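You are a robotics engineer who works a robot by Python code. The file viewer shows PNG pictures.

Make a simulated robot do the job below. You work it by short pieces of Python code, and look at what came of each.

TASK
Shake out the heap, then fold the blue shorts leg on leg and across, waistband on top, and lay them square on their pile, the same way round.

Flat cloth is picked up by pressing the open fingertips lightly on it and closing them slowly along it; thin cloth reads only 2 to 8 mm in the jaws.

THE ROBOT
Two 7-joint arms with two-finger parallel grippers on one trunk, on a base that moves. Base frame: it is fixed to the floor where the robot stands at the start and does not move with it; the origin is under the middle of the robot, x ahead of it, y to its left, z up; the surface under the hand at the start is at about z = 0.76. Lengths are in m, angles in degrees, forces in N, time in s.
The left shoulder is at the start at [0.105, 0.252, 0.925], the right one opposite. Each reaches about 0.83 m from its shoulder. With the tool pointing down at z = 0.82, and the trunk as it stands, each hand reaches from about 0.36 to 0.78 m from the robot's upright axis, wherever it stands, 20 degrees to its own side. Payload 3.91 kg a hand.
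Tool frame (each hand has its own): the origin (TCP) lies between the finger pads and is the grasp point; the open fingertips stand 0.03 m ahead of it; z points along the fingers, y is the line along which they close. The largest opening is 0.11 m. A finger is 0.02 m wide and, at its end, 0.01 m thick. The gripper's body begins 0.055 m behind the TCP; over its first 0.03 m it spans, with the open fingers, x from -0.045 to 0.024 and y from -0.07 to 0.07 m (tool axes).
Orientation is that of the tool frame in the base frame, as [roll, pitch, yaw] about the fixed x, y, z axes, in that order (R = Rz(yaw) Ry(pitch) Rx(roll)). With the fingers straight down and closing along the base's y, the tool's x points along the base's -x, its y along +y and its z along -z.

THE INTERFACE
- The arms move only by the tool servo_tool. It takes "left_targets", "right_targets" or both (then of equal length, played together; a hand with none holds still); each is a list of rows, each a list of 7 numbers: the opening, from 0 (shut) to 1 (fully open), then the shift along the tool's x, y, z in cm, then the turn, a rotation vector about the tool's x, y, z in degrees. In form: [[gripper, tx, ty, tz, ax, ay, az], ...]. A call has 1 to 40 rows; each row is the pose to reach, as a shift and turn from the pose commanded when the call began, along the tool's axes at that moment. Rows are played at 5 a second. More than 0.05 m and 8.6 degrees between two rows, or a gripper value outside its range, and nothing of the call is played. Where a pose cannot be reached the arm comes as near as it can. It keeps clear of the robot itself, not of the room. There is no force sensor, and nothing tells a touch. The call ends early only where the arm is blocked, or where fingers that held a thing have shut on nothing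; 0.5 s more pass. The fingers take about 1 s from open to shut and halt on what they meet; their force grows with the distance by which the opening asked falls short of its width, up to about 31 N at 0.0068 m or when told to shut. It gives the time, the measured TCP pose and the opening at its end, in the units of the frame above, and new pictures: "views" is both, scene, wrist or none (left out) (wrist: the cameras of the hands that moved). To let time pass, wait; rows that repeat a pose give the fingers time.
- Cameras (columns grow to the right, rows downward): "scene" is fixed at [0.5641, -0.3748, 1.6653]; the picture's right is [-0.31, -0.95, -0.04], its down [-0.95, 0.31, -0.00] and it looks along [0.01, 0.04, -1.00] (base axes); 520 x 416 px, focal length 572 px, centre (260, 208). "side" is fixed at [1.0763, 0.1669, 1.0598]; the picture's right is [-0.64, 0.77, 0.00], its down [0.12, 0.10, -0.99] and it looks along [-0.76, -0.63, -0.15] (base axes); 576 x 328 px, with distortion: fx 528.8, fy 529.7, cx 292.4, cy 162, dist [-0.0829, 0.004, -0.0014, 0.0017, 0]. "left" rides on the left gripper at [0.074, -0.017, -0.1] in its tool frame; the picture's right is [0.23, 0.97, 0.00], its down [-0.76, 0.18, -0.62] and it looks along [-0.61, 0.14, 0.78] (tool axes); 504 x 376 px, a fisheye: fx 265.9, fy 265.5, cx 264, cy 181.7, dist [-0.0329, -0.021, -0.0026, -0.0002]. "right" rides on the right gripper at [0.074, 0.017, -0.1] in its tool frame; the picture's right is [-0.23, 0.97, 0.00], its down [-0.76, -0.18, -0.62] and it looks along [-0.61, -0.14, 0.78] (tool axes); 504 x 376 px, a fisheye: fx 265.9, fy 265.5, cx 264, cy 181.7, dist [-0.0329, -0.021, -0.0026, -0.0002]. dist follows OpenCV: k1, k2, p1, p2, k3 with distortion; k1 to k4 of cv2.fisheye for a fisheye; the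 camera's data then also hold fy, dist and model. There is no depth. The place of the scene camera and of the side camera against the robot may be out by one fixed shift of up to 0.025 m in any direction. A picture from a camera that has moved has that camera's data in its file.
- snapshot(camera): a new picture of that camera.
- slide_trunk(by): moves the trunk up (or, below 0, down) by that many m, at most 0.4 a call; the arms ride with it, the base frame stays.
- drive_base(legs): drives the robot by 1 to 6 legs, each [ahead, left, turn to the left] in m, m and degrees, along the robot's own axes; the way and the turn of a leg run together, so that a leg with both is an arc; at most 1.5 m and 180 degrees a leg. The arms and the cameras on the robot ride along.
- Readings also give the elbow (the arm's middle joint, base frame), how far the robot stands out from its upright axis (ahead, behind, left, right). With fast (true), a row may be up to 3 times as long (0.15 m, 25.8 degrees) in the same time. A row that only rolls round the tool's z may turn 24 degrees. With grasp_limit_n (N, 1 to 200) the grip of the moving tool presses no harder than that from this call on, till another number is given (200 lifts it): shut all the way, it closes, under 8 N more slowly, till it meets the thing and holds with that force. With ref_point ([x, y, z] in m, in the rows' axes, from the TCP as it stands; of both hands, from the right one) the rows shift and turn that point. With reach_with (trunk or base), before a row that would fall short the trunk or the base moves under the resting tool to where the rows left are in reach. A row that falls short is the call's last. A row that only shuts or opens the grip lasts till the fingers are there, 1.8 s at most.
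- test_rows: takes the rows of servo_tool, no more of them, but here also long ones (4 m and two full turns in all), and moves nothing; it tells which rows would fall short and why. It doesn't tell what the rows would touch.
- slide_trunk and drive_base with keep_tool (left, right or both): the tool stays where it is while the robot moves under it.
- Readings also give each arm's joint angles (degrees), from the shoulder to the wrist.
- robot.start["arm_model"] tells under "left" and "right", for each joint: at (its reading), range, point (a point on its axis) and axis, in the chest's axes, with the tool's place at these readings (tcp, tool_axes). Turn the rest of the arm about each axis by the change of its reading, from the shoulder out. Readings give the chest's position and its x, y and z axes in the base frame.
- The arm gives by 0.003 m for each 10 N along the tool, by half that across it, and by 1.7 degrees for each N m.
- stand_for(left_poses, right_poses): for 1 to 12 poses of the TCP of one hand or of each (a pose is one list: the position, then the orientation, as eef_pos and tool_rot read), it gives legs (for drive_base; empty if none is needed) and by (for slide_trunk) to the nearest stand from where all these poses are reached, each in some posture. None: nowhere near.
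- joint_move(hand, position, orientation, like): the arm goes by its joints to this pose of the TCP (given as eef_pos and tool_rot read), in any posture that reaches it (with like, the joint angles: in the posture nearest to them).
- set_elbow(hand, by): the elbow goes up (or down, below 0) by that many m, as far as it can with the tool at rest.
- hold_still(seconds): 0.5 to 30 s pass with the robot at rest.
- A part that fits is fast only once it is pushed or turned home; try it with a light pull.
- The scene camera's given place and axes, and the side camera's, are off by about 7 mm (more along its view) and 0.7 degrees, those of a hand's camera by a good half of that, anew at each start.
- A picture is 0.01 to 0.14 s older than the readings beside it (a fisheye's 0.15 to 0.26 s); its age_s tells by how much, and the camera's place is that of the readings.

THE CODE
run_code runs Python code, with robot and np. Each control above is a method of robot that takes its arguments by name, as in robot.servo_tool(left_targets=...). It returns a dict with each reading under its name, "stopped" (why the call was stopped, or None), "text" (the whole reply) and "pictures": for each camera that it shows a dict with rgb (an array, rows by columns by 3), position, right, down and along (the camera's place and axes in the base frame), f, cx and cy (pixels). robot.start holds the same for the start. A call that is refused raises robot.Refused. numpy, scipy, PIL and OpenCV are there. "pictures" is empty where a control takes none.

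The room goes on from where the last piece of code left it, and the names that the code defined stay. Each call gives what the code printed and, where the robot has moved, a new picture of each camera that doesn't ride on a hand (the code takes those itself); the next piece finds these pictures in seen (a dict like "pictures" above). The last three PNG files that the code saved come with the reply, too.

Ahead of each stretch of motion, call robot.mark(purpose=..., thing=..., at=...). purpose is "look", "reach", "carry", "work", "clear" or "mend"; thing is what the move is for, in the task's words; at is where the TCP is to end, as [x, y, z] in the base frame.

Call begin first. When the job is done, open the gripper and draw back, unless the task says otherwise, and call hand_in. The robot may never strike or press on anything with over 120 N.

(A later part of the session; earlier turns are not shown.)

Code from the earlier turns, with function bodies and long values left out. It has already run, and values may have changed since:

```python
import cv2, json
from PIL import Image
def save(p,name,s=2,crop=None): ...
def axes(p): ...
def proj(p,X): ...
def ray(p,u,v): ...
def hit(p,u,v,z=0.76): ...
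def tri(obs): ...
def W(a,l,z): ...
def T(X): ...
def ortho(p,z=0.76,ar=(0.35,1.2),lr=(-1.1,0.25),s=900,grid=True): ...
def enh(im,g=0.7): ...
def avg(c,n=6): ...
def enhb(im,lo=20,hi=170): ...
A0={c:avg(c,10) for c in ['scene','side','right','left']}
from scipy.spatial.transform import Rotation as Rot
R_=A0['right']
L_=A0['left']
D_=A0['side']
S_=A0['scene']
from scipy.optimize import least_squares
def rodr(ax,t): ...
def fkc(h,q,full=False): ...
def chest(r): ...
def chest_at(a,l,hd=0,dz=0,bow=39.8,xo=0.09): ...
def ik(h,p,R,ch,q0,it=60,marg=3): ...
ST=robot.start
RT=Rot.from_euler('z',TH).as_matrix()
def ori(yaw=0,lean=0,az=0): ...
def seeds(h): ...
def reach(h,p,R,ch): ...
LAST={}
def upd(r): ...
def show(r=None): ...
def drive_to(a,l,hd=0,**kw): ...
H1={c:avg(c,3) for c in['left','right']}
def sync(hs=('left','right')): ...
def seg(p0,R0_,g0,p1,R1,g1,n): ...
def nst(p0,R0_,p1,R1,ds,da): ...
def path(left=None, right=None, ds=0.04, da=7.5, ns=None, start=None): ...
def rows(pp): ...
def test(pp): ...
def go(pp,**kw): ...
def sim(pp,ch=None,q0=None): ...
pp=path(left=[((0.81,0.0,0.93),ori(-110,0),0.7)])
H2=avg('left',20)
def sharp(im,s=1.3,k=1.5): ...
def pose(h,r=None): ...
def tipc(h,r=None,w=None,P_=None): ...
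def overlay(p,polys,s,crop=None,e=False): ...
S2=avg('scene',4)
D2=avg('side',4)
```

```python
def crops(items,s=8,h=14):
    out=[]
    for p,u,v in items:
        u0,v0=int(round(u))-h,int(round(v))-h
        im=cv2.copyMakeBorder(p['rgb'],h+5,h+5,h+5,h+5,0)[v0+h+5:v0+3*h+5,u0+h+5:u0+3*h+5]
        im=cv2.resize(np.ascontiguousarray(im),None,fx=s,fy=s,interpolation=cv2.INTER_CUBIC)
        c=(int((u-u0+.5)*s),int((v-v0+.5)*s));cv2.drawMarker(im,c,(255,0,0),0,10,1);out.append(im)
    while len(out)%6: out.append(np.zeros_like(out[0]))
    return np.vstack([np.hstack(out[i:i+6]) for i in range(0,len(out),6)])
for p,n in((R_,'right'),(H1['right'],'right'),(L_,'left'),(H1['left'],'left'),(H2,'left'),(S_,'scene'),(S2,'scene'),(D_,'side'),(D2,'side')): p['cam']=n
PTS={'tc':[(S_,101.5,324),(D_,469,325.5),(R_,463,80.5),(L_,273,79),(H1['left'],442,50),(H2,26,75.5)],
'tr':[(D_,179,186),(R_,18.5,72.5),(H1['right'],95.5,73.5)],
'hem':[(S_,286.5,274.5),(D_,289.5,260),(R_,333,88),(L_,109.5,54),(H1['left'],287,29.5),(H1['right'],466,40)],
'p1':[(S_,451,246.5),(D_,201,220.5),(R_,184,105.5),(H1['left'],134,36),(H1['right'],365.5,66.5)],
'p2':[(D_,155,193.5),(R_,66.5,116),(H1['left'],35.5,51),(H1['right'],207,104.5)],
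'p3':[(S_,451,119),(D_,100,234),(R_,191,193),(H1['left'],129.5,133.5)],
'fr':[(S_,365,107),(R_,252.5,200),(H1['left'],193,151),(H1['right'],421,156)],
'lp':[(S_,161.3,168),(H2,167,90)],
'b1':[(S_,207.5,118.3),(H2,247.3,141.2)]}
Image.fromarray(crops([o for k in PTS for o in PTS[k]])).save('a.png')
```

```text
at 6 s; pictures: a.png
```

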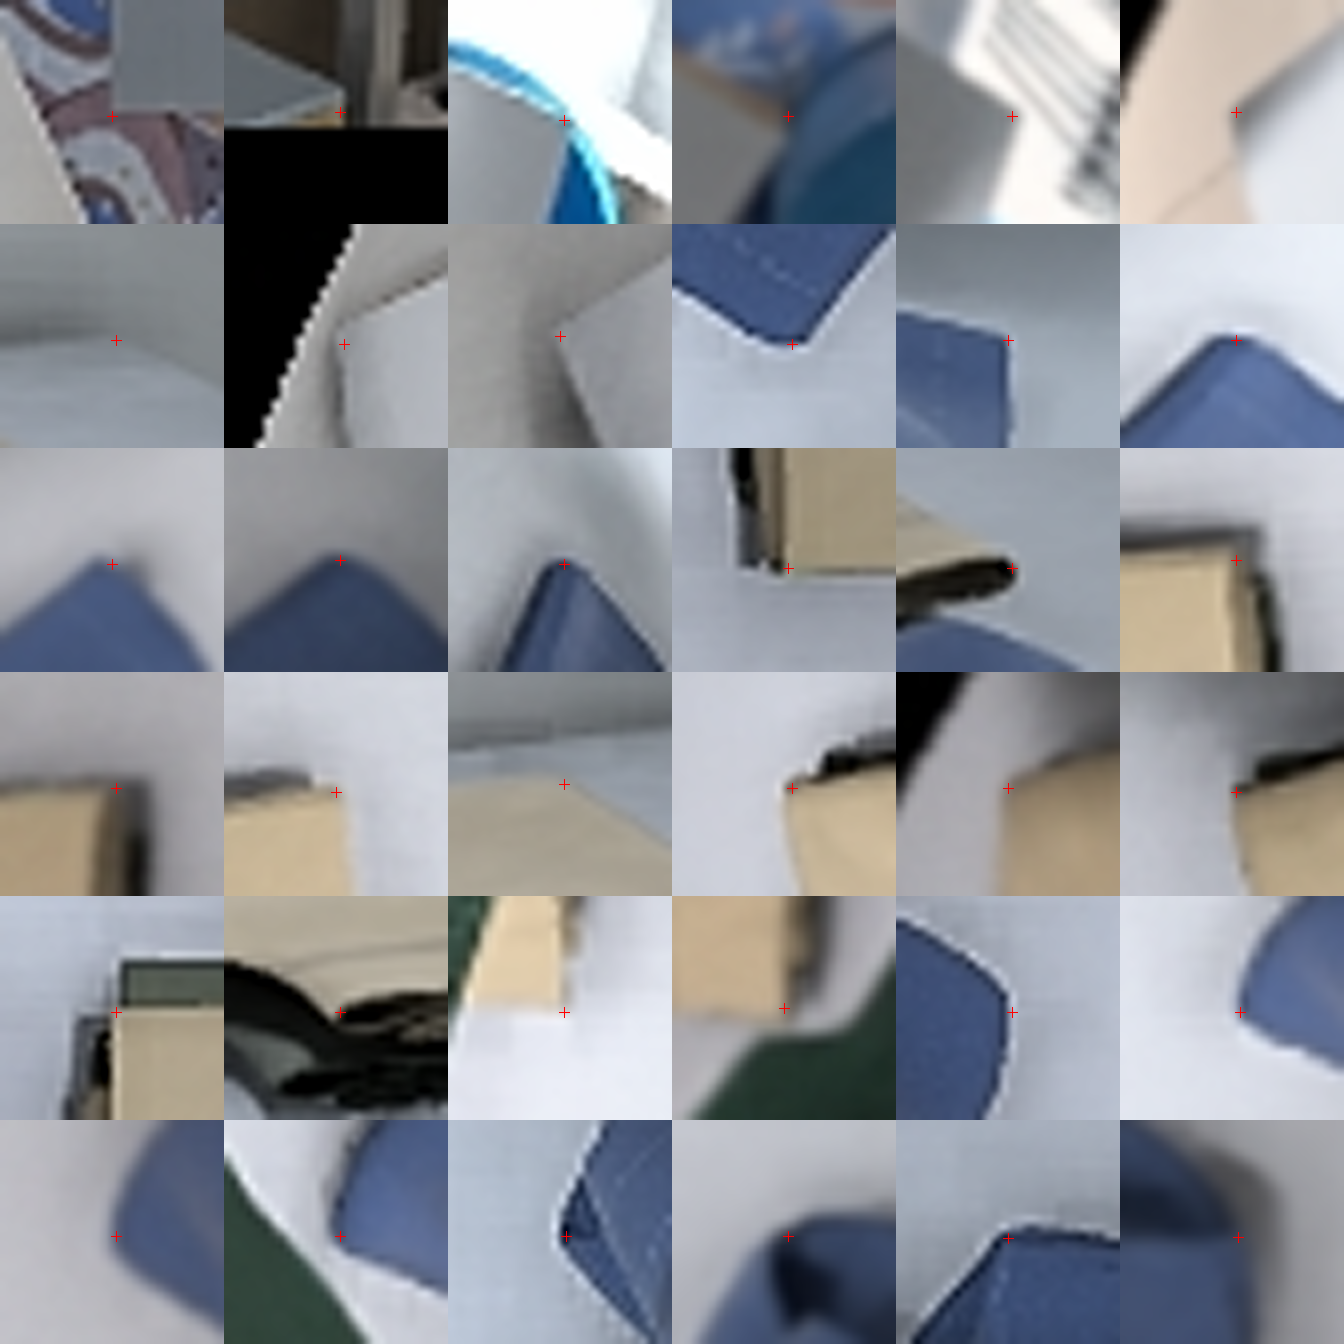

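```python
PTS['tc'][0]=(S_,101.5,323.3);PTS['tc'][1]=(D_,469,323)
PTS['p1']=[(S_,451,246.5),(D_,200,219.7),(R_,183.3,104.7),(H1['left'],132,36),(H1['right'],365,66)]
rH2=dict(LAST)
KN=[]
tl=tipc('left',rH2);tl0=tipc('left',ST);tr0=tipc('right',ST)
for X in tl:
    c=X.mean(0);uv=proj(S2,c);KN.append((S2,c,uv+([-3.7,-8.3] if uv[1]>90 else [-3.1,-9.7])))
    uv=proj(D2,c);KN.append((D2,c,uv+([-9.1,-1.6] if uv[0]<150 else [-6.3,-1.7])))
for tt,obs in((tl0,[(430.5,72.5),(527.5,72.5)]),(tr0,[(247.5,80),(300,80)])):
    cs=sorted([X.mean(0) for X in tt],key=lambda c:proj(D_,c)[0])
    for c,o in zip(cs,obs): KN.append((D_,c,np.array(o)));print(proj(D_,c),o)
# inner tip corners in the left hand camera
for X,(k,o) in [(tl[0],(0,(110+318/4,60+335/4))),(tl[1],(0,(110+836/4,60+450/4))),(tl[1],(1,(110+875/4,60+350/4))),(tl[0],(1,(110+347/4,60+238/4)))][1:]:
    KN.append((H2,X[k],np.array(o)-0.4));print(proj(H2,X[k]),o)
CAL={c:np.zeros(6) for c in('scene','side','left','right')}
def cal(p,c=None,C=None):
    x=(C or CAL)[c or p['cam']];A=axes(p);q=dict(p)
    q['position']=p['position']+x[:3]@A
    B=Rot.from_rotvec(x[3:]).as_matrix()@A
    q['right'],q['down'],q['along']=B;return q
names=list(PTS);X0=np.array([tri(PTS[k])[0] for k in names])
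def res(v):
    C={c:v[6*i:6*i+6] for i,c in enumerate(CAL)};sh=v[24:27];zt=v[27];X=v[28:].reshape(-1,3);o=[]
    for k,x in zip(names,X):
        for p,u,w in PTS[k]: o+=list((proj(cal(p,C=C),x)-[u,w])/(1.0 if p['cam'] in('scene','side') else 1.5))
    for p,x,uv in KN: o+=list((proj(cal(p,C=C),x)-uv)/2.0)
    for c,p in(('scene',S_),('side',D_)): o+=list((C[c][:3]-axes(p)@sh)/[0.005,0.005,0.009])+list(C[c][3:]/np.radians(0.5))
    for c in('left','right'): o+=list(C[c][:3]/0.003)+list(C[c][3:]/np.radians(0.35))
    o+=list(sh/0.012)+[(X[0][2]-zt)/0.0005,(X[1][2]-zt)/0.0005,(zt-0.76)/0.006]
    return np.array(o)
sol=least_squares(res,np.r_[np.zeros(27),0.76,X0.ravel()],loss='soft_l1')
v=sol.x
for i,c in enumerate(CAL): CAL[c]=v[6*i:6*i+6].copy();print(c,CAL[c][:3]*1000,np.degrees(CAL[c][3:]))
print('shift',v[24:27],'zt',v[27])
for k,x in zip(names,v[28:].reshape(-1,3)): print(k,T(x),[list(np.round(proj(cal(p),x)-[u,w],1)) for p,u,w in PTS[k]])
print([np.round(proj(cal(p),x)-uv,1) for p,x,uv in KN])
for s,l in [((207.5,118.3),(247.3,141.2)),((232,122.5),(242.7,175)),((161.3,168),(166,91)),((181,129),(224,109)),((303,75.5),(307,220))]:
    X,e=tri([(cal(S2),*s),(cal(H2),*l)]);print(T(X),e)
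```

```text
[435.5116  78.2001] (430.5, 72.5)
[530.695   78.5435] (527.5, 72.5)
[251.7518  87.4771] (247.5, 80)
[302.8846  88.4405] (300, 80)
[321.9674 168.95  ] (319.0, 172.5)
[333.6384 141.6409] (328.75, 147.5)
[199.7342 113.8531] (196.75, 119.5)
scene [ 1.0849  8.7349 10.8929] [ 0.0895 -0.1394  0.0282]
side [6.2676 0.041  5.7227] [ 0.5653 -0.0341 -0.2841]
left [ 2.4596 -1.9964 -3.3354] [0.0121 0.2265 0.1284]
right [ 2.4964  3.9235 -7.5002] [ 0.1634 -0.4182 -0.7907]
shift [-0.0078  0.0015 -0.0024] zt 0.7584986682395813
tc [0.4619 0.1048 0.7585] [[np.float64(0.6), np.float64(0.1)], [np.float64(0.2), np.float64(0.7)], [np.float64(1.5), np.float64(-0.1)], [np.float64(-0.9), np.float64(1.7)], [np.float64(0.8), np.float64(-0.6)], [np.float64(-0.4), np.float64(0.6)]]
tr [ 0.4689 -0.8915  0.7585] [[np.float64(-0.3), np.float64(-1.2)], [np.float64(-0.1), np.float64(-1.2)], [np.float64(0.5), np.float64(0.2)]]
hem [ 0.5428 -0.1865  0.7688] [[np.float64(-0.2), np.float64(-0.1)], [np.float64(-1.2), np.float64(0.2)], [np.float64(0.7), np.float64(-0.6)], [np.float64(-1.0), np.float64(-1.1)], [np.float64(0.5), np.float64(-0.2)], [np.float64(0.7), np.float64(-0.4)]]
p1 [ 0.5881 -0.4342  0.7829] [[np.float64(-0.0), np.float64(0.2)], [np.float64(1.3), np.float64(0.4)], [np.float64(-0.9), np.float64(0.5)], [np.float64(-0.1), np.float64(1.0)], [np.float64(0.1), np.float64(0.6)]]
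p2 [ 0.5973 -0.6964  0.7867] [[np.float64(-0.2), np.float64(-0.1)], [np.float64(-0.5), np.float64(-0.3)], [np.float64(0.5), np.float64(-1.1)], [np.float64(0.3), np.float64(0.8)]]
p3 [ 0.7798 -0.4331  0.7853] [[np.float64(0.1), np.float64(0.2)], [np.float64(0.3), np.float64(0.4)], [np.float64(-0.2), np.float64(0.5)], [np.float64(-0.0), np.float64(1.6)]]
fr [ 0.8014 -0.306   0.7699] [[np.float64(-0.4), np.float64(-0.0)], [np.float64(-0.3), np.float64(0.0)], [np.float64(-1.0), np.float64(-0.3)], [np.float64(0.1), np.float64(0.2)]]
lp [0.7074 0.0082 0.7716] [[np.float64(0.1), np.float64(-0.1)], [np.float64(-0.2), np.float64(-0.1)]]
b1 [ 0.7838 -0.0644  0.7769] [[np.float64(0.1), np.float64(-0.1)], [np.float64(-0.2), np.float64(-0.1)]]
[array([-0.3, -0.5]), array([-0.7, -2.4]), array([-0.5, -0. ]), array([ 1.2, -1.9]), array([ 0.8, -1.1]), array([-0.3, -1.2]), array([-0.2,  1.9]), array([-1.5,  2.6]), array([-0.5,  0.3]), array([ 1. , -1.3]), array([ 1.5, -0.3])]
[ 0.7838 -0.0644  0.7769] [array([ 0.1, -0.1]), array([-0.2, -0. ])]
[ 0.7743 -0.1027  0.7876] [array([-0.2,  0.7]), array([0.9, 0.3])]
[0.7071 0.0078 0.7739] [array([ 0., -0.]), array([-0., -0.])]
[ 0.7665 -0.023   0.7773] [array([-0.2,  0.4]), array([0.6, 0.2])]
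[ 0.8497 -0.2113  0.766 ] [array([-0.1,  1. ]), array([1. , 0.2])]
at 6 s; pictures: none, as the robot has not moved
```

```python
S2c,H2c,D2c=cal(S2),cal(H2),cal(D2)
n=np.cross(ray(S2c,213,141.5),ray(S2c,250,107));
for u,v in[(440,660),(560,705),(700,745),(850,775),(1000,805)]:
    d=ray(H2c,115+u/6.5,75+v/6.5);t=((S2c['position']-H2c['position'])@n)/(d@n);print(T(H2c['position']+t*d))
for s,l in [((208,143.5),(208,155)),((194,135),(224,122))]:
    X,e=tri([(S2c,*s),(H2c,*l)]);print(T(X),e)
X,e=tri([(S2c,208,143.5),(H2c,208,155),(cal(D_),200,302)]);print(T(X),e)
def finger_polys(p,R,w):
    o=[]
    for s in(-1,1):
        for z in(0.03,0.0,-0.03):
            o.append(np.array([p+R@[x,s*(w/2+y),z] for x,y in((-0.01,0),(0.01,0),(0.01,0.01),(-0.01,0.01))]))
    return o
Rg=ori(-150,25,-125)
tip=W(0.771,-0.079,0.767);pg=tip-0.03*Rg[:,2]
print(T(pg),RT.T@Rg)
fp=finger_polys(pg,Rg,0.06)
Image.fromarray(overlay(S2c,fp,10,(160,85,260,175))).save('a.png')
Image.fromarray(overlay(H2c,fp,7,(170,85,320,215))).save('b.png')
```

```text
[ 0.7243 -0.062   0.8349]
[ 0.7386 -0.0762  0.8301]
[ 0.7561 -0.093   0.8221]
[ 0.7767 -0.1122  0.8102]
[ 0.8    -0.134   0.7969]
[ 0.7421 -0.067   0.7935] [array([-0.2,  0.4]), array([0.7, 0.3])]
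[ 0.7598 -0.0422  0.7663] [array([ 0.3, -0.4]), array([-0.6, -0.2])]
[ 0.7417 -0.067   0.7915] [array([-0. ,  0.9]), array([ 0.6, -0.7]), array([-0.7, -0.5])]
[ 0.7783 -0.0686  0.7942] [[ 0.8173  0.5227 -0.2424]
 [ 0.4304 -0.8336 -0.3462]
 [-0.383   0.1786 -0.9063]]
at 6 s; pictures: a.png, b.png
```

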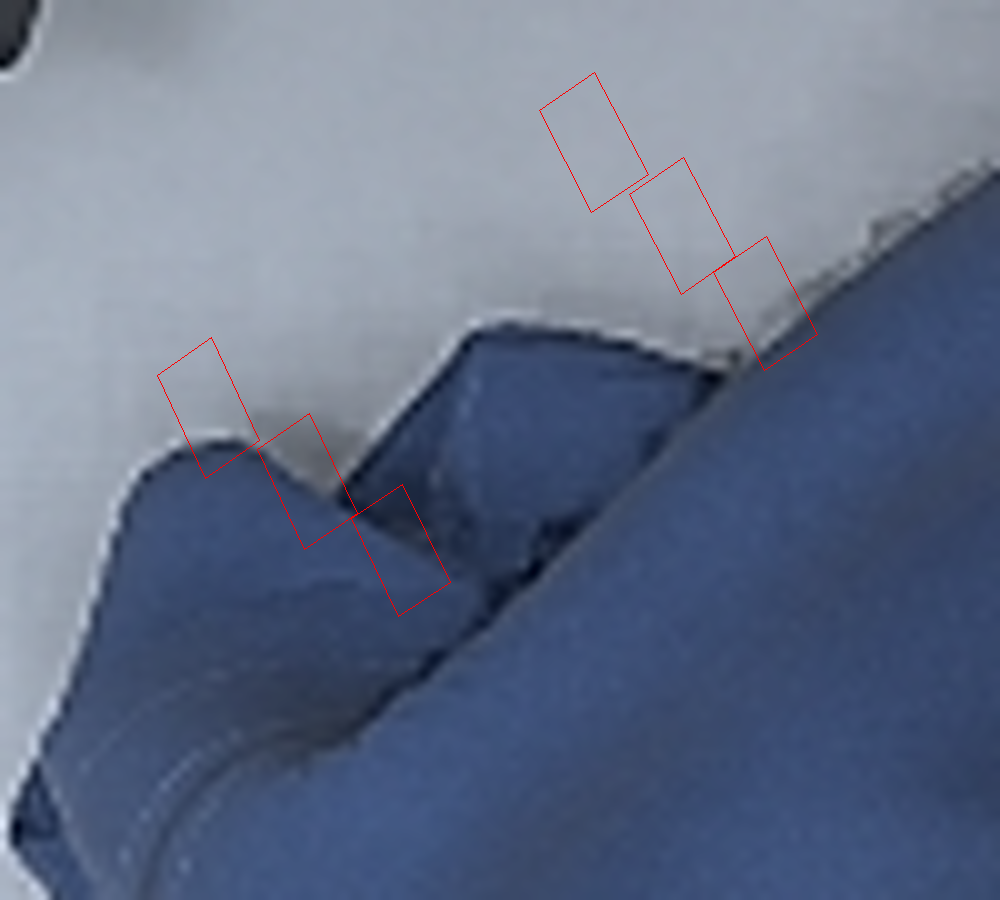

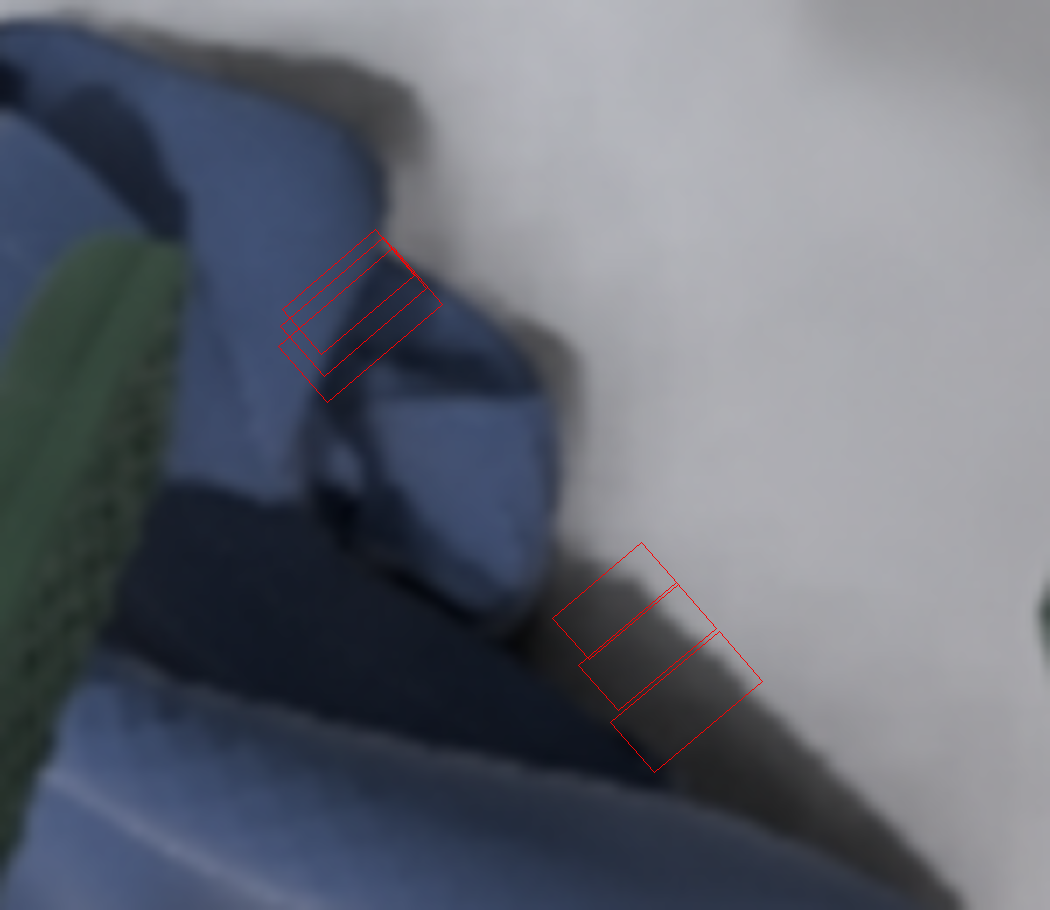

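```python
Rg=ori(-158,20,-158)
tip=W(0.773,-0.084,0.766);pg=tip-0.03*Rg[:,2]
pre=pg-0.045*Rg[:,2]
pp=path(left=[(T(pre),Rg,0.48),(T(pg),Rg,0.48)]);sim(pp);test(pp)
pp=path(left=[(T(pre),Rg,0.48)])
robot.mark(purpose='reach',thing='waistband corner of the blue shorts',at=list(pg))
r=go(pp)
def snap(c,n=4):
    p=avg(c,n);p['cam']=c;return cal(p)
H3=snap('left',8)
Image.fromarray(overlay(H3,finger_polys(pg,Rg,0.053)[::3],2.5)).save('a.png')
```

```text
left max err 0.0000 at 6 q end [ 130.   10.  -80.   55.  103. -106. -109.]
9 rows: every row is in reach
left err mm [ 0.3495 -0.3141 -0.1769] deg 0.2
stopped None clock 7.9
left T [ 0.7971 -0.0747  0.8363] rot [179.8, 20.0, 3.4] w 0.0525 q [134.0, 6.4, -78.3, 45.9, 103.2, -110.3, -113.5] elb [0.6054 0.1191 0.9559]
right T [ 0.539 -0.594  1.076] rot [-179.6, -0.2, 161.2] w 0.11 q [52.2, 136.5, 7.5, 94.8, 138.5, -104.2, 9.1] elb [ 0.2469 -0.6188  1.1699]
base [ 0.1659 -0.1406] -0.1999999999999993 chest [ 0.2565 -0.1401  0.9381] bow 39.821652961690596 [-0.185, 0.329] [0.75, 0.32, 0.34, 0.55]
at 8 s; pictures: scene, side, a.png
```

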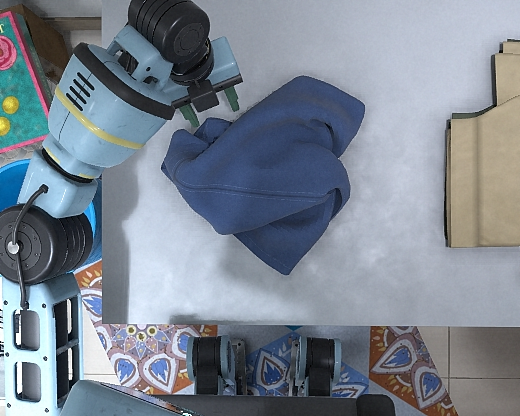

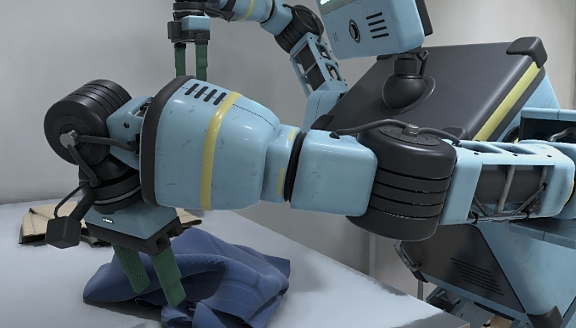

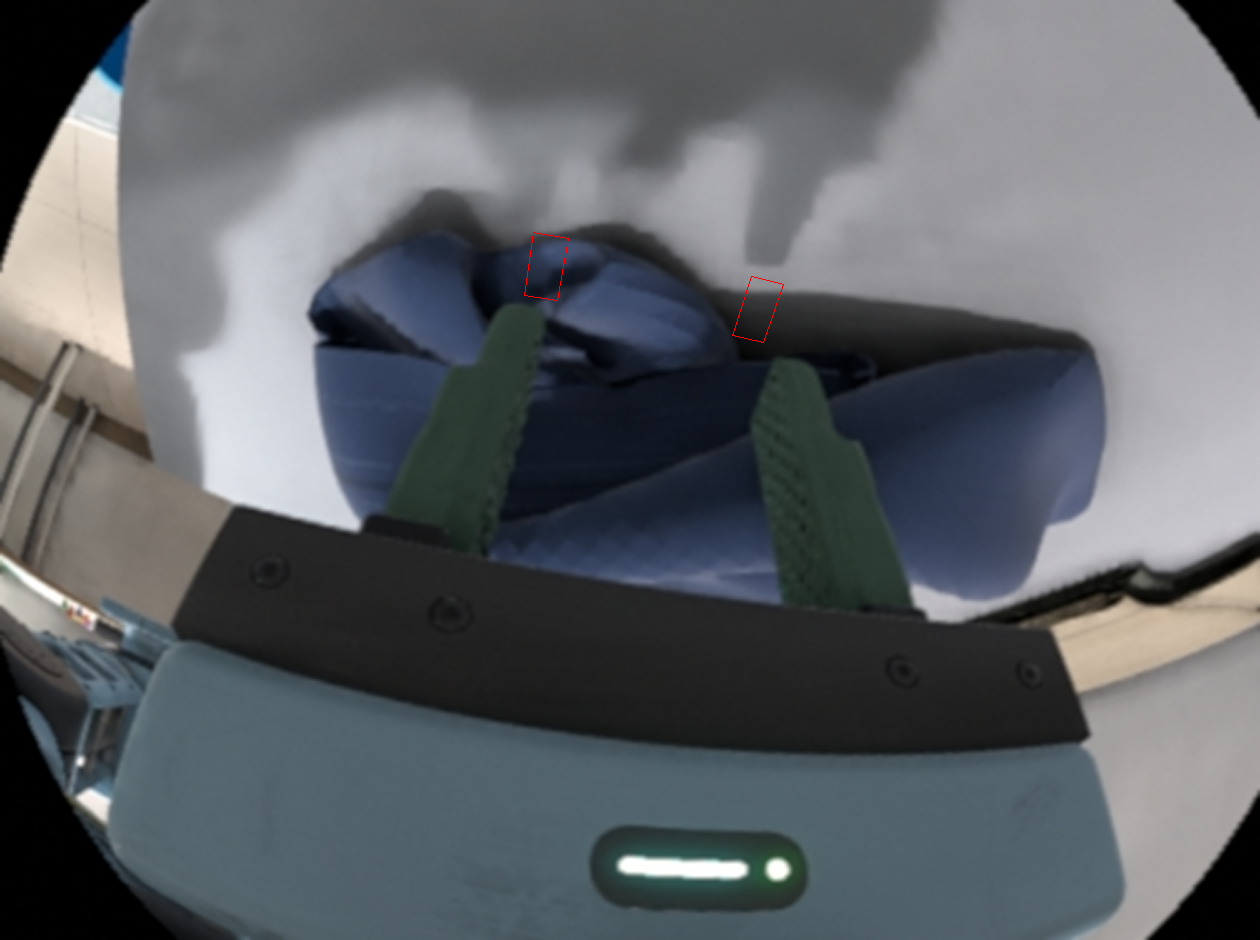

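```python
H3=snap('left',20)
save(enhb(sharp(H3['rgb'],1.3,1.2)[70:210,110:370],0,110),'a.png',5.5)
X,e=tri([(H3,349,146),(cal(D_),135.5,300)]);print(T(X),e)
```

```text
[ 0.7971 -0.1496  0.7746] [array([ 0.1, -0.2]), array([ 0.1, -0.1])]
at 8 s; pictures: a.png
```

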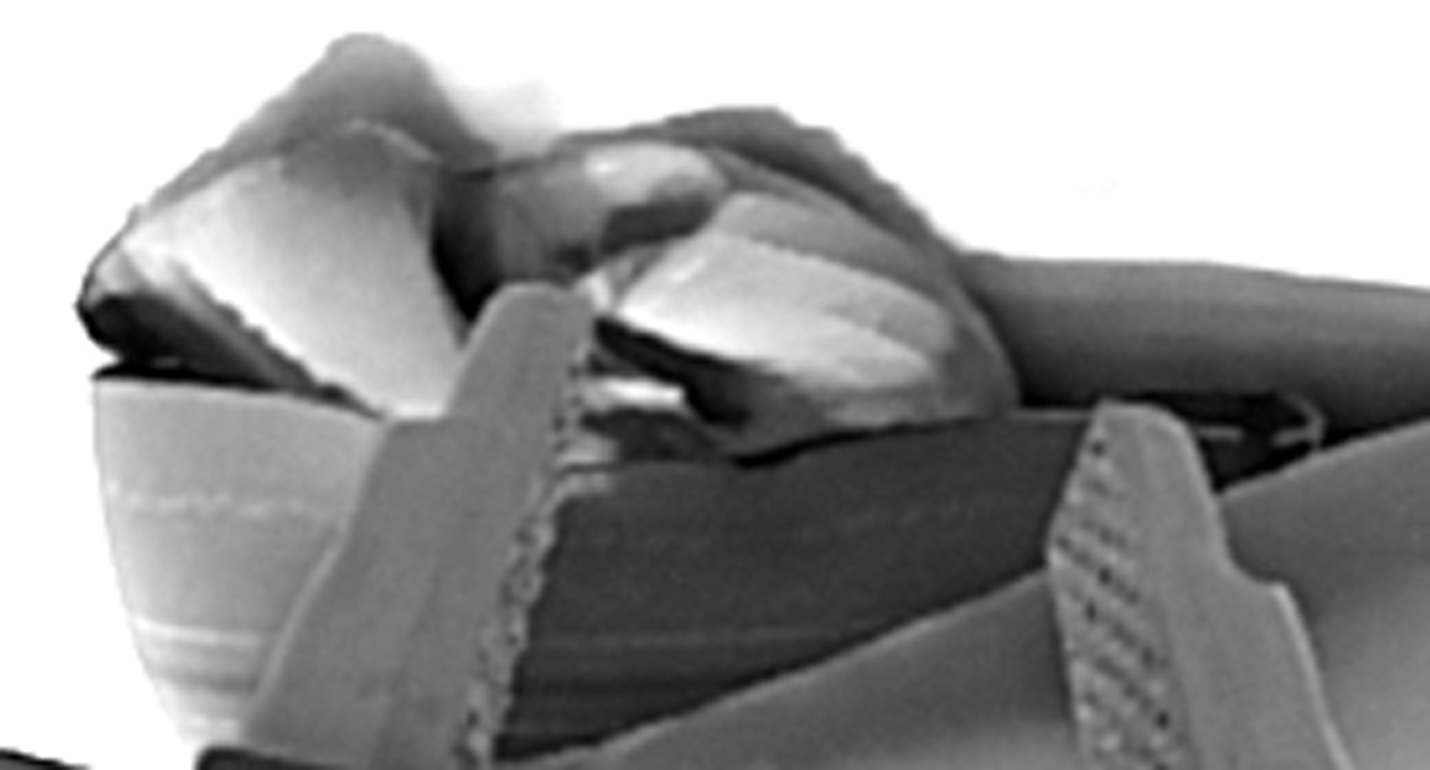

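```python
pg2=pg-0.004*Rg[:,1]+W(-0.002,0,-0.001)
pp=path(left=[(T(pg2),Rg,0.53),(None,None,0.0)],ds=0.02,ns=[None,5])
r=go(pp)
H4=snap('left',4);save(H4,'a.png',2)
```

```text
left err mm [-0.5087  0.078   4.9092] deg 0.3
stopped None clock 11.4
left T [ 0.7785 -0.0764  0.7981] rot [179.8, 19.8, 3.4] w 0.0044 q [130.2, 11.0, -79.8, 56.9, 103.7, -105.6, -108.3] elb [0.605  0.1454 0.932 ]
right T [ 0.5382 -0.5941  1.0762] rot [-179.7, -0.2, 161.2] w 0.11 q [52.2, 136.5, 7.5, 94.7, 138.6, -104.2, 9.1] elb [ 0.2479 -0.6185  1.17  ]
base [ 0.1659 -0.1406] -0.1999999999999993 chest [ 0.256  -0.1401  0.9379] bow 39.791819499557235 [-0.185, 0.329] [0.73, 0.32, 0.36, 0.55]
at 12 s; pictures: scene, side, a.png
```

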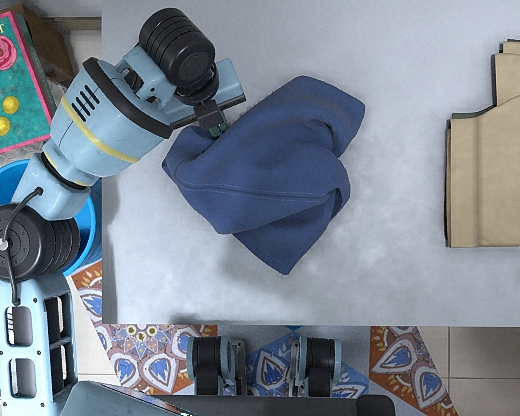

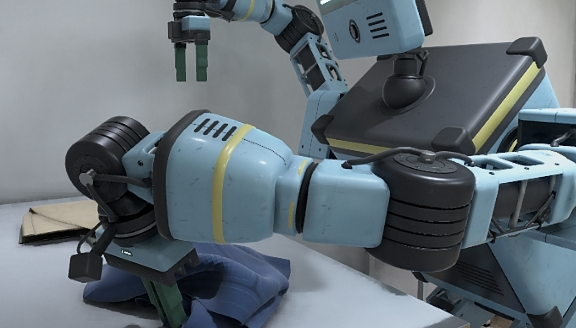

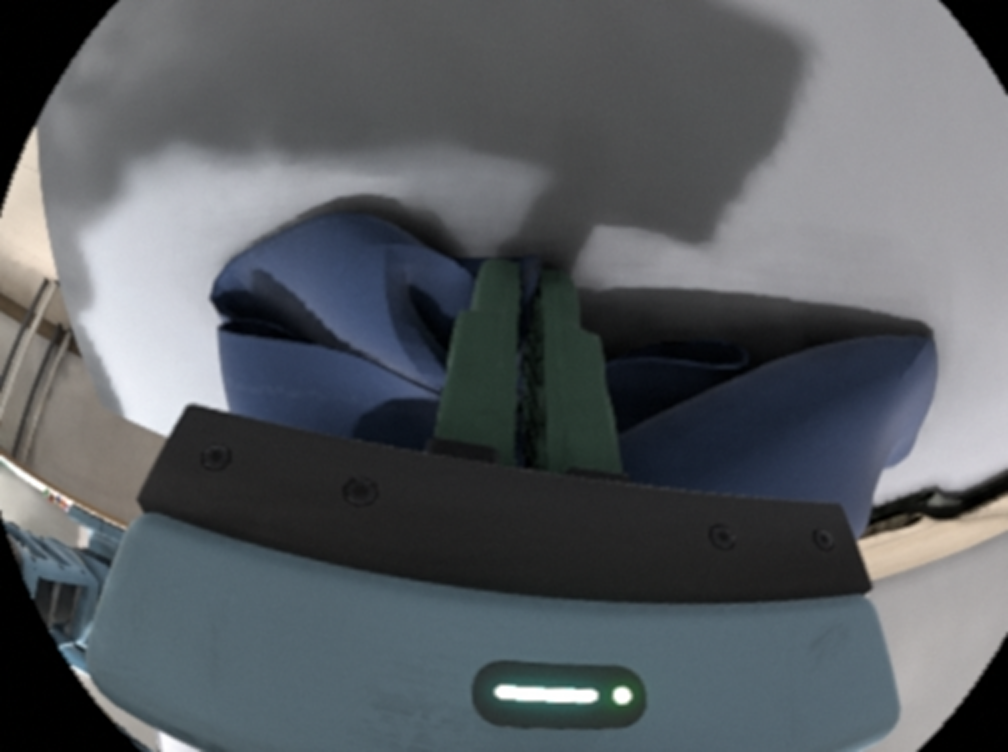

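```python
pp=path(left=[((0.79,-0.07,0.86),None,0),((0.73,-0.07,1.03),ori(-90,30,-90),0)],ds=0.03)
sim(pp);test(pp)
robot.mark(purpose='work',thing='lift the blue shorts out of the heap to shake them out',at=list(W(0.73,-0.07,1.28)))
r=go(pp)
if not r['stopped']:
    r=upd(robot.slide_trunk(by=0.25));print(r['text']);sync();show()
H5=snap('left',3);save(H5,'a.png',2)
```

```text
left max err 0.0000 at 2 q end [148.  26. -70.  77. 117. -94. -27.]
13 rows: every row is in reach
left err mm [ 0.2538 -0.0788 -0.3   ] deg 0.3
stopped None clock 18.8
left T [ 0.7303 -0.0701  1.0297] rot [-179.9, 30.2, 71.8] w 0.0041 q [149.8, 26.4, -72.7, 77.3, 119.4, -92.6, -28.1] elb [0.562  0.2334 1.04  ]
right T [ 0.5391 -0.5941  1.0758] rot [-179.7, -0.2, 161.2] w 0.11 q [52.2, 136.5, 7.5, 94.8, 138.5, -104.2, 9.1] elb [ 0.2479 -0.6185  1.17  ]
base [ 0.1659 -0.1406] -0.1999999999999993 chest [ 0.2566 -0.1401  0.9381] bow 39.82911335094495 [-0.185, 0.329] [0.62, 0.32, 0.45, 0.55]
clock: 22.5
left_eef_pos: [0.6715, -0.2972, 1.2783]
left_tool_rot: [180.0, 29.8, 71.4]
left_gripper_width: 0.0041
left_joint angles: [119.3, 11.4, -42.4, 60.5, 90.8, -112.0, -34.3]
left_elbow: [0.5679, -0.024, 1.234]
right_eef_pos: [0.3247, -0.734, 1.3251]
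right_tool_rot: [-179.6, -0.3, 161.2]
right_gripper_width: 0.11
right_joint angles: [20.3, 131.3, 23.5, 86.1, 131.9, -108.1, 13.0]
right_elbow: [0.043, -0.683, 1.402]
trunk travel left (down, up): [-0.435, 0.079]
robot x, y, heading: [0.113, -0.1858, -18.6]
stands out: [0.62, 0.28, 0.38, 0.57]
chest position: [0.1473, -0.1967, 1.1825]
chest axes: [[0.8738, -0.2933, -0.3877], [0.3182, 0.948, 0.0], [0.3676, -0.1234, 0.9218]]
stopped None clock 22.5
left T [ 0.731  -0.07    1.2783] rot [180.0, 29.8, 71.4] w 0.0041 q [119.3, 11.4, -42.4, 60.5, 90.8, -112.0, -34.3] elb [0.5464 0.1565 1.234 ]
right T [ 0.5398 -0.594   1.3251] rot [-179.6, -0.3, 161.2] w 0.11 q [20.3, 131.3, 23.5, 86.1, 131.9, -108.1, 13.0] elb [ 0.2564 -0.6345  1.402 ]
base [ 0.1659 -0.1406] -0.1999999999999993 chest [ 0.2019 -0.1401  1.1825] bow 22.811462181047638 [-0.435, 0.079] [0.62, 0.28, 0.38, 0.57]
at 23 s; pictures: scene, side, a.png
```

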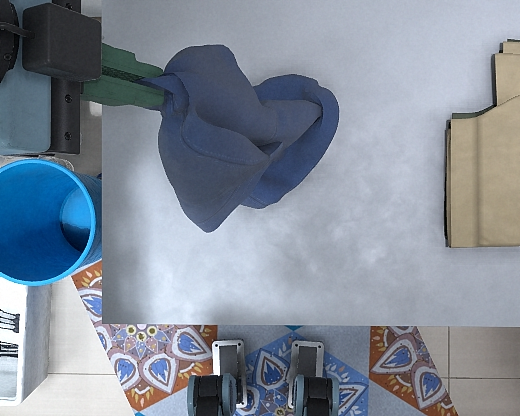

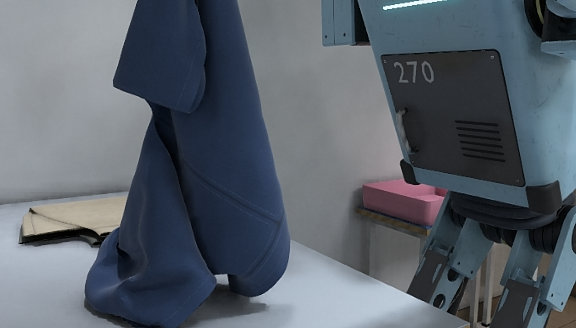

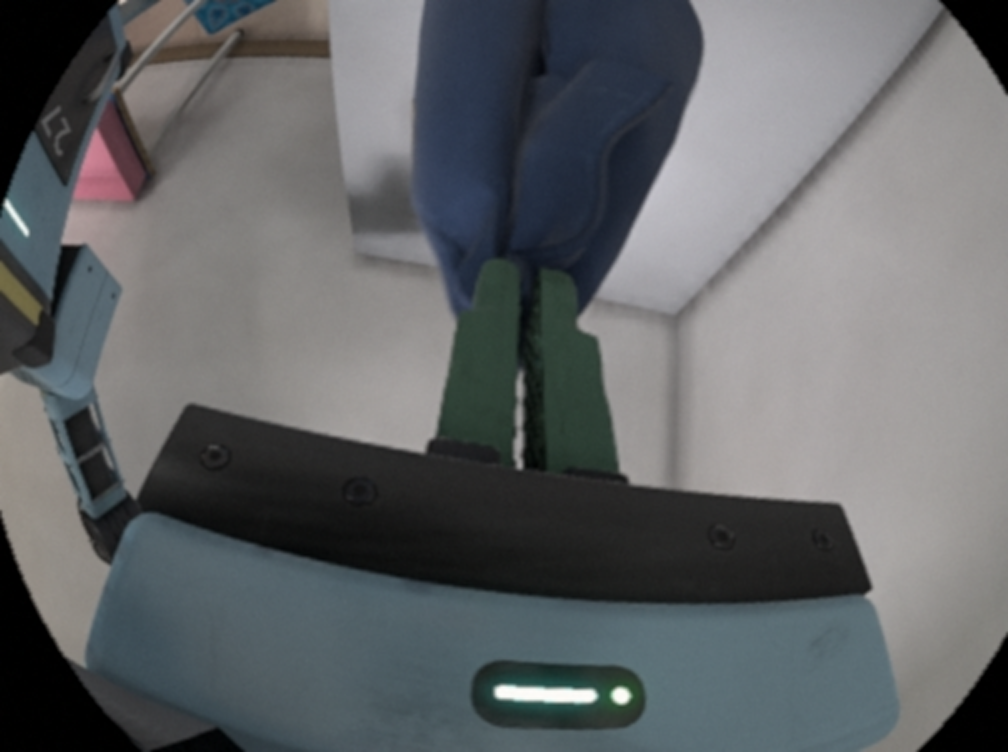

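```python
S5,D5,R5,L5=snap('scene',8),snap('side',10),snap('right',6),snap('left',8)
save(enhb(D5['rgb'][0:328,70:310],5,100),'a.png',4)
save(enhb(S5['rgb'][30:245,120:350],20,130),'b.png',5)
save(R5,'c.png',2.5)
```

```text
at 25 s; pictures: a.png, b.png, c.png
```

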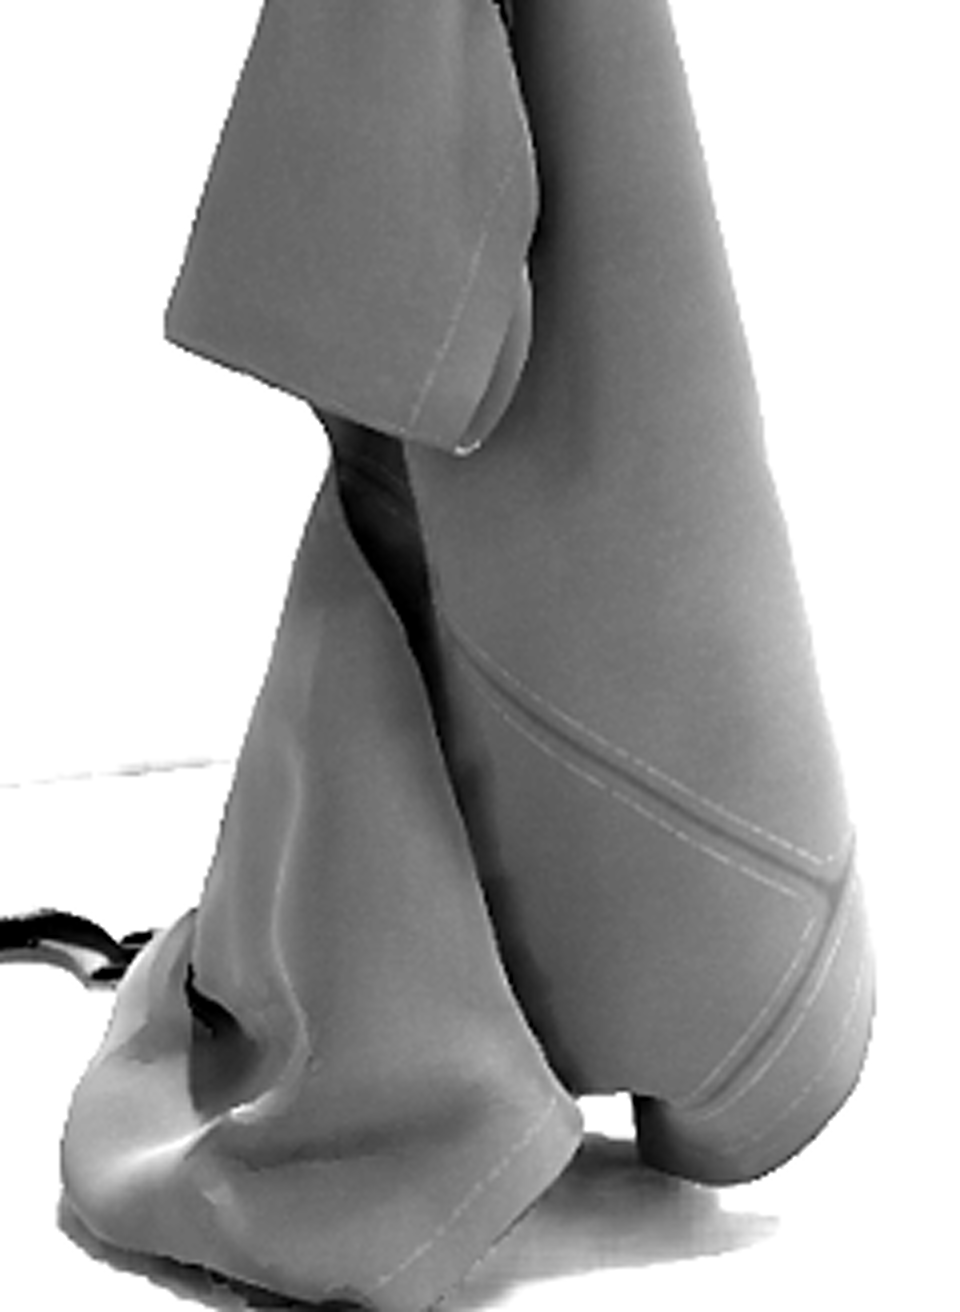

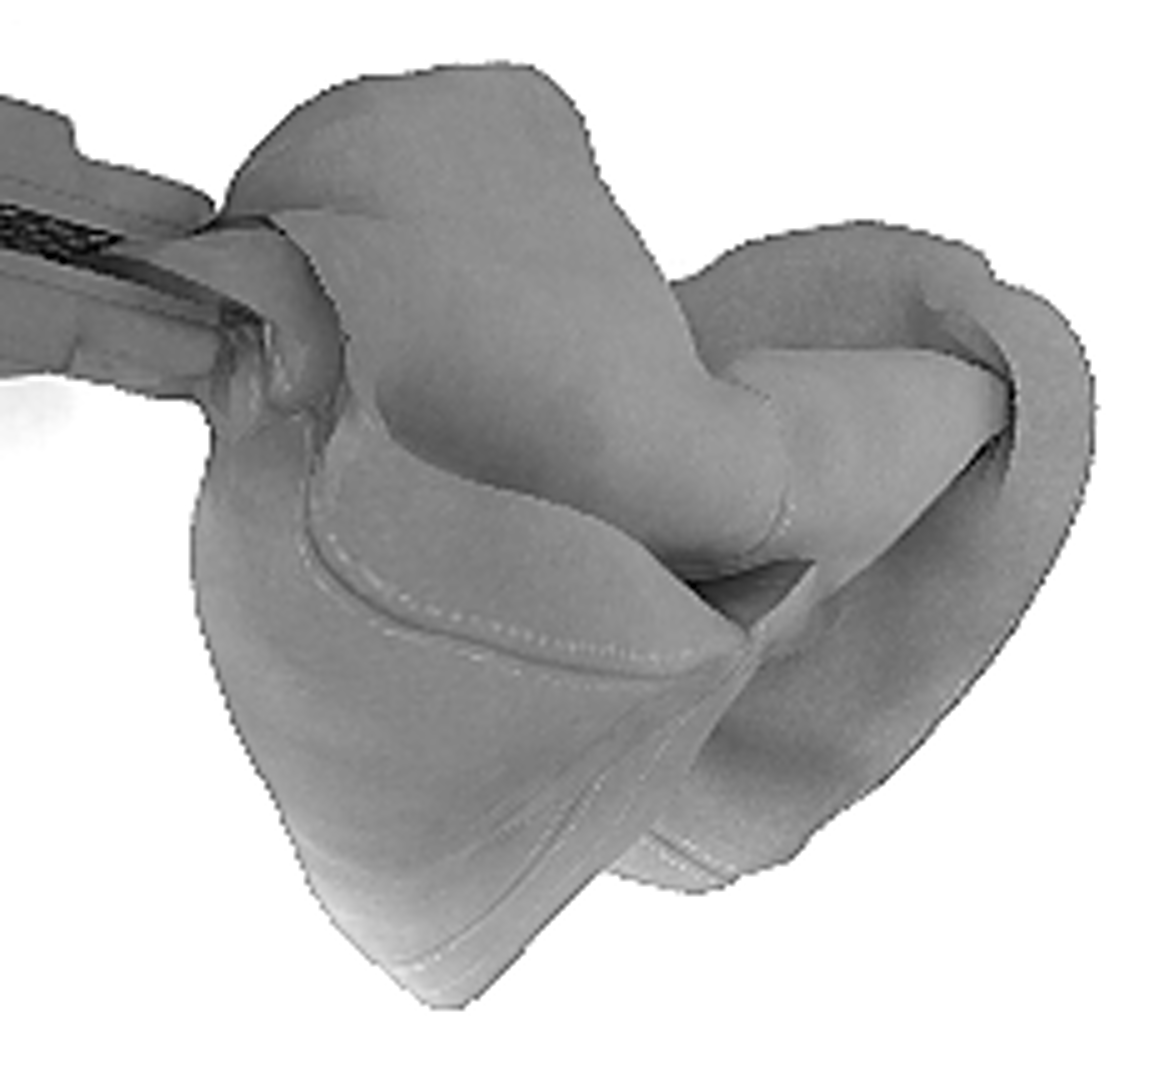

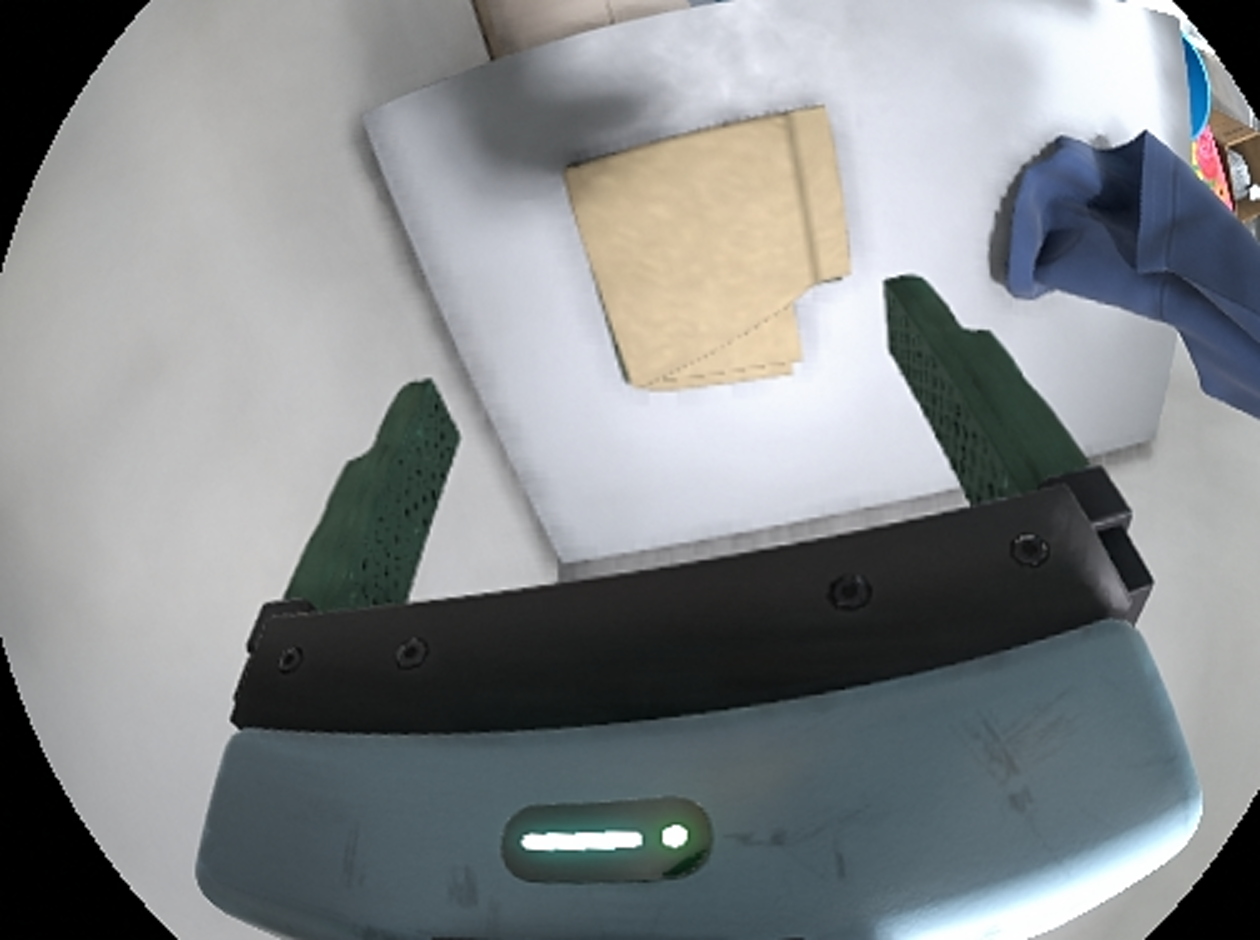

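```python
R5=snap('right',16)
save(enhb(R5['rgb'][35:185,384:504],10,170),'a.png',8)
save(enhb(S5['rgb'][120:240,190:310],20,130),'b.png',9)
for s,r_ in [((270,157),(457,108.5)),((209,231),(458.5,52.5)),((282.5,142.5),(457,108.5)),((282.5,142.5),(470,115))]:
    X,e=tri([(S5,*s),(R5,*r_)]);print(T(X),e)
```

```text
[ 0.7157 -0.1699  0.9705] [array([ 4.4, -7.7]), array([ 1.6, -3.8])]
[ 0.6142 -0.0782  0.8596] [array([ 0.4, -0.8]), array([ 0.1, -0.4])]
[ 0.7227 -0.1794  0.9761] [array([-0.2,  0.4]), array([-0.1,  0.2])]
[ 0.7152 -0.1785  1.027 ] [array([-0.9,  1.9]), array([-0.3,  0.9])]
at 25 s; pictures: a.png, b.png
```

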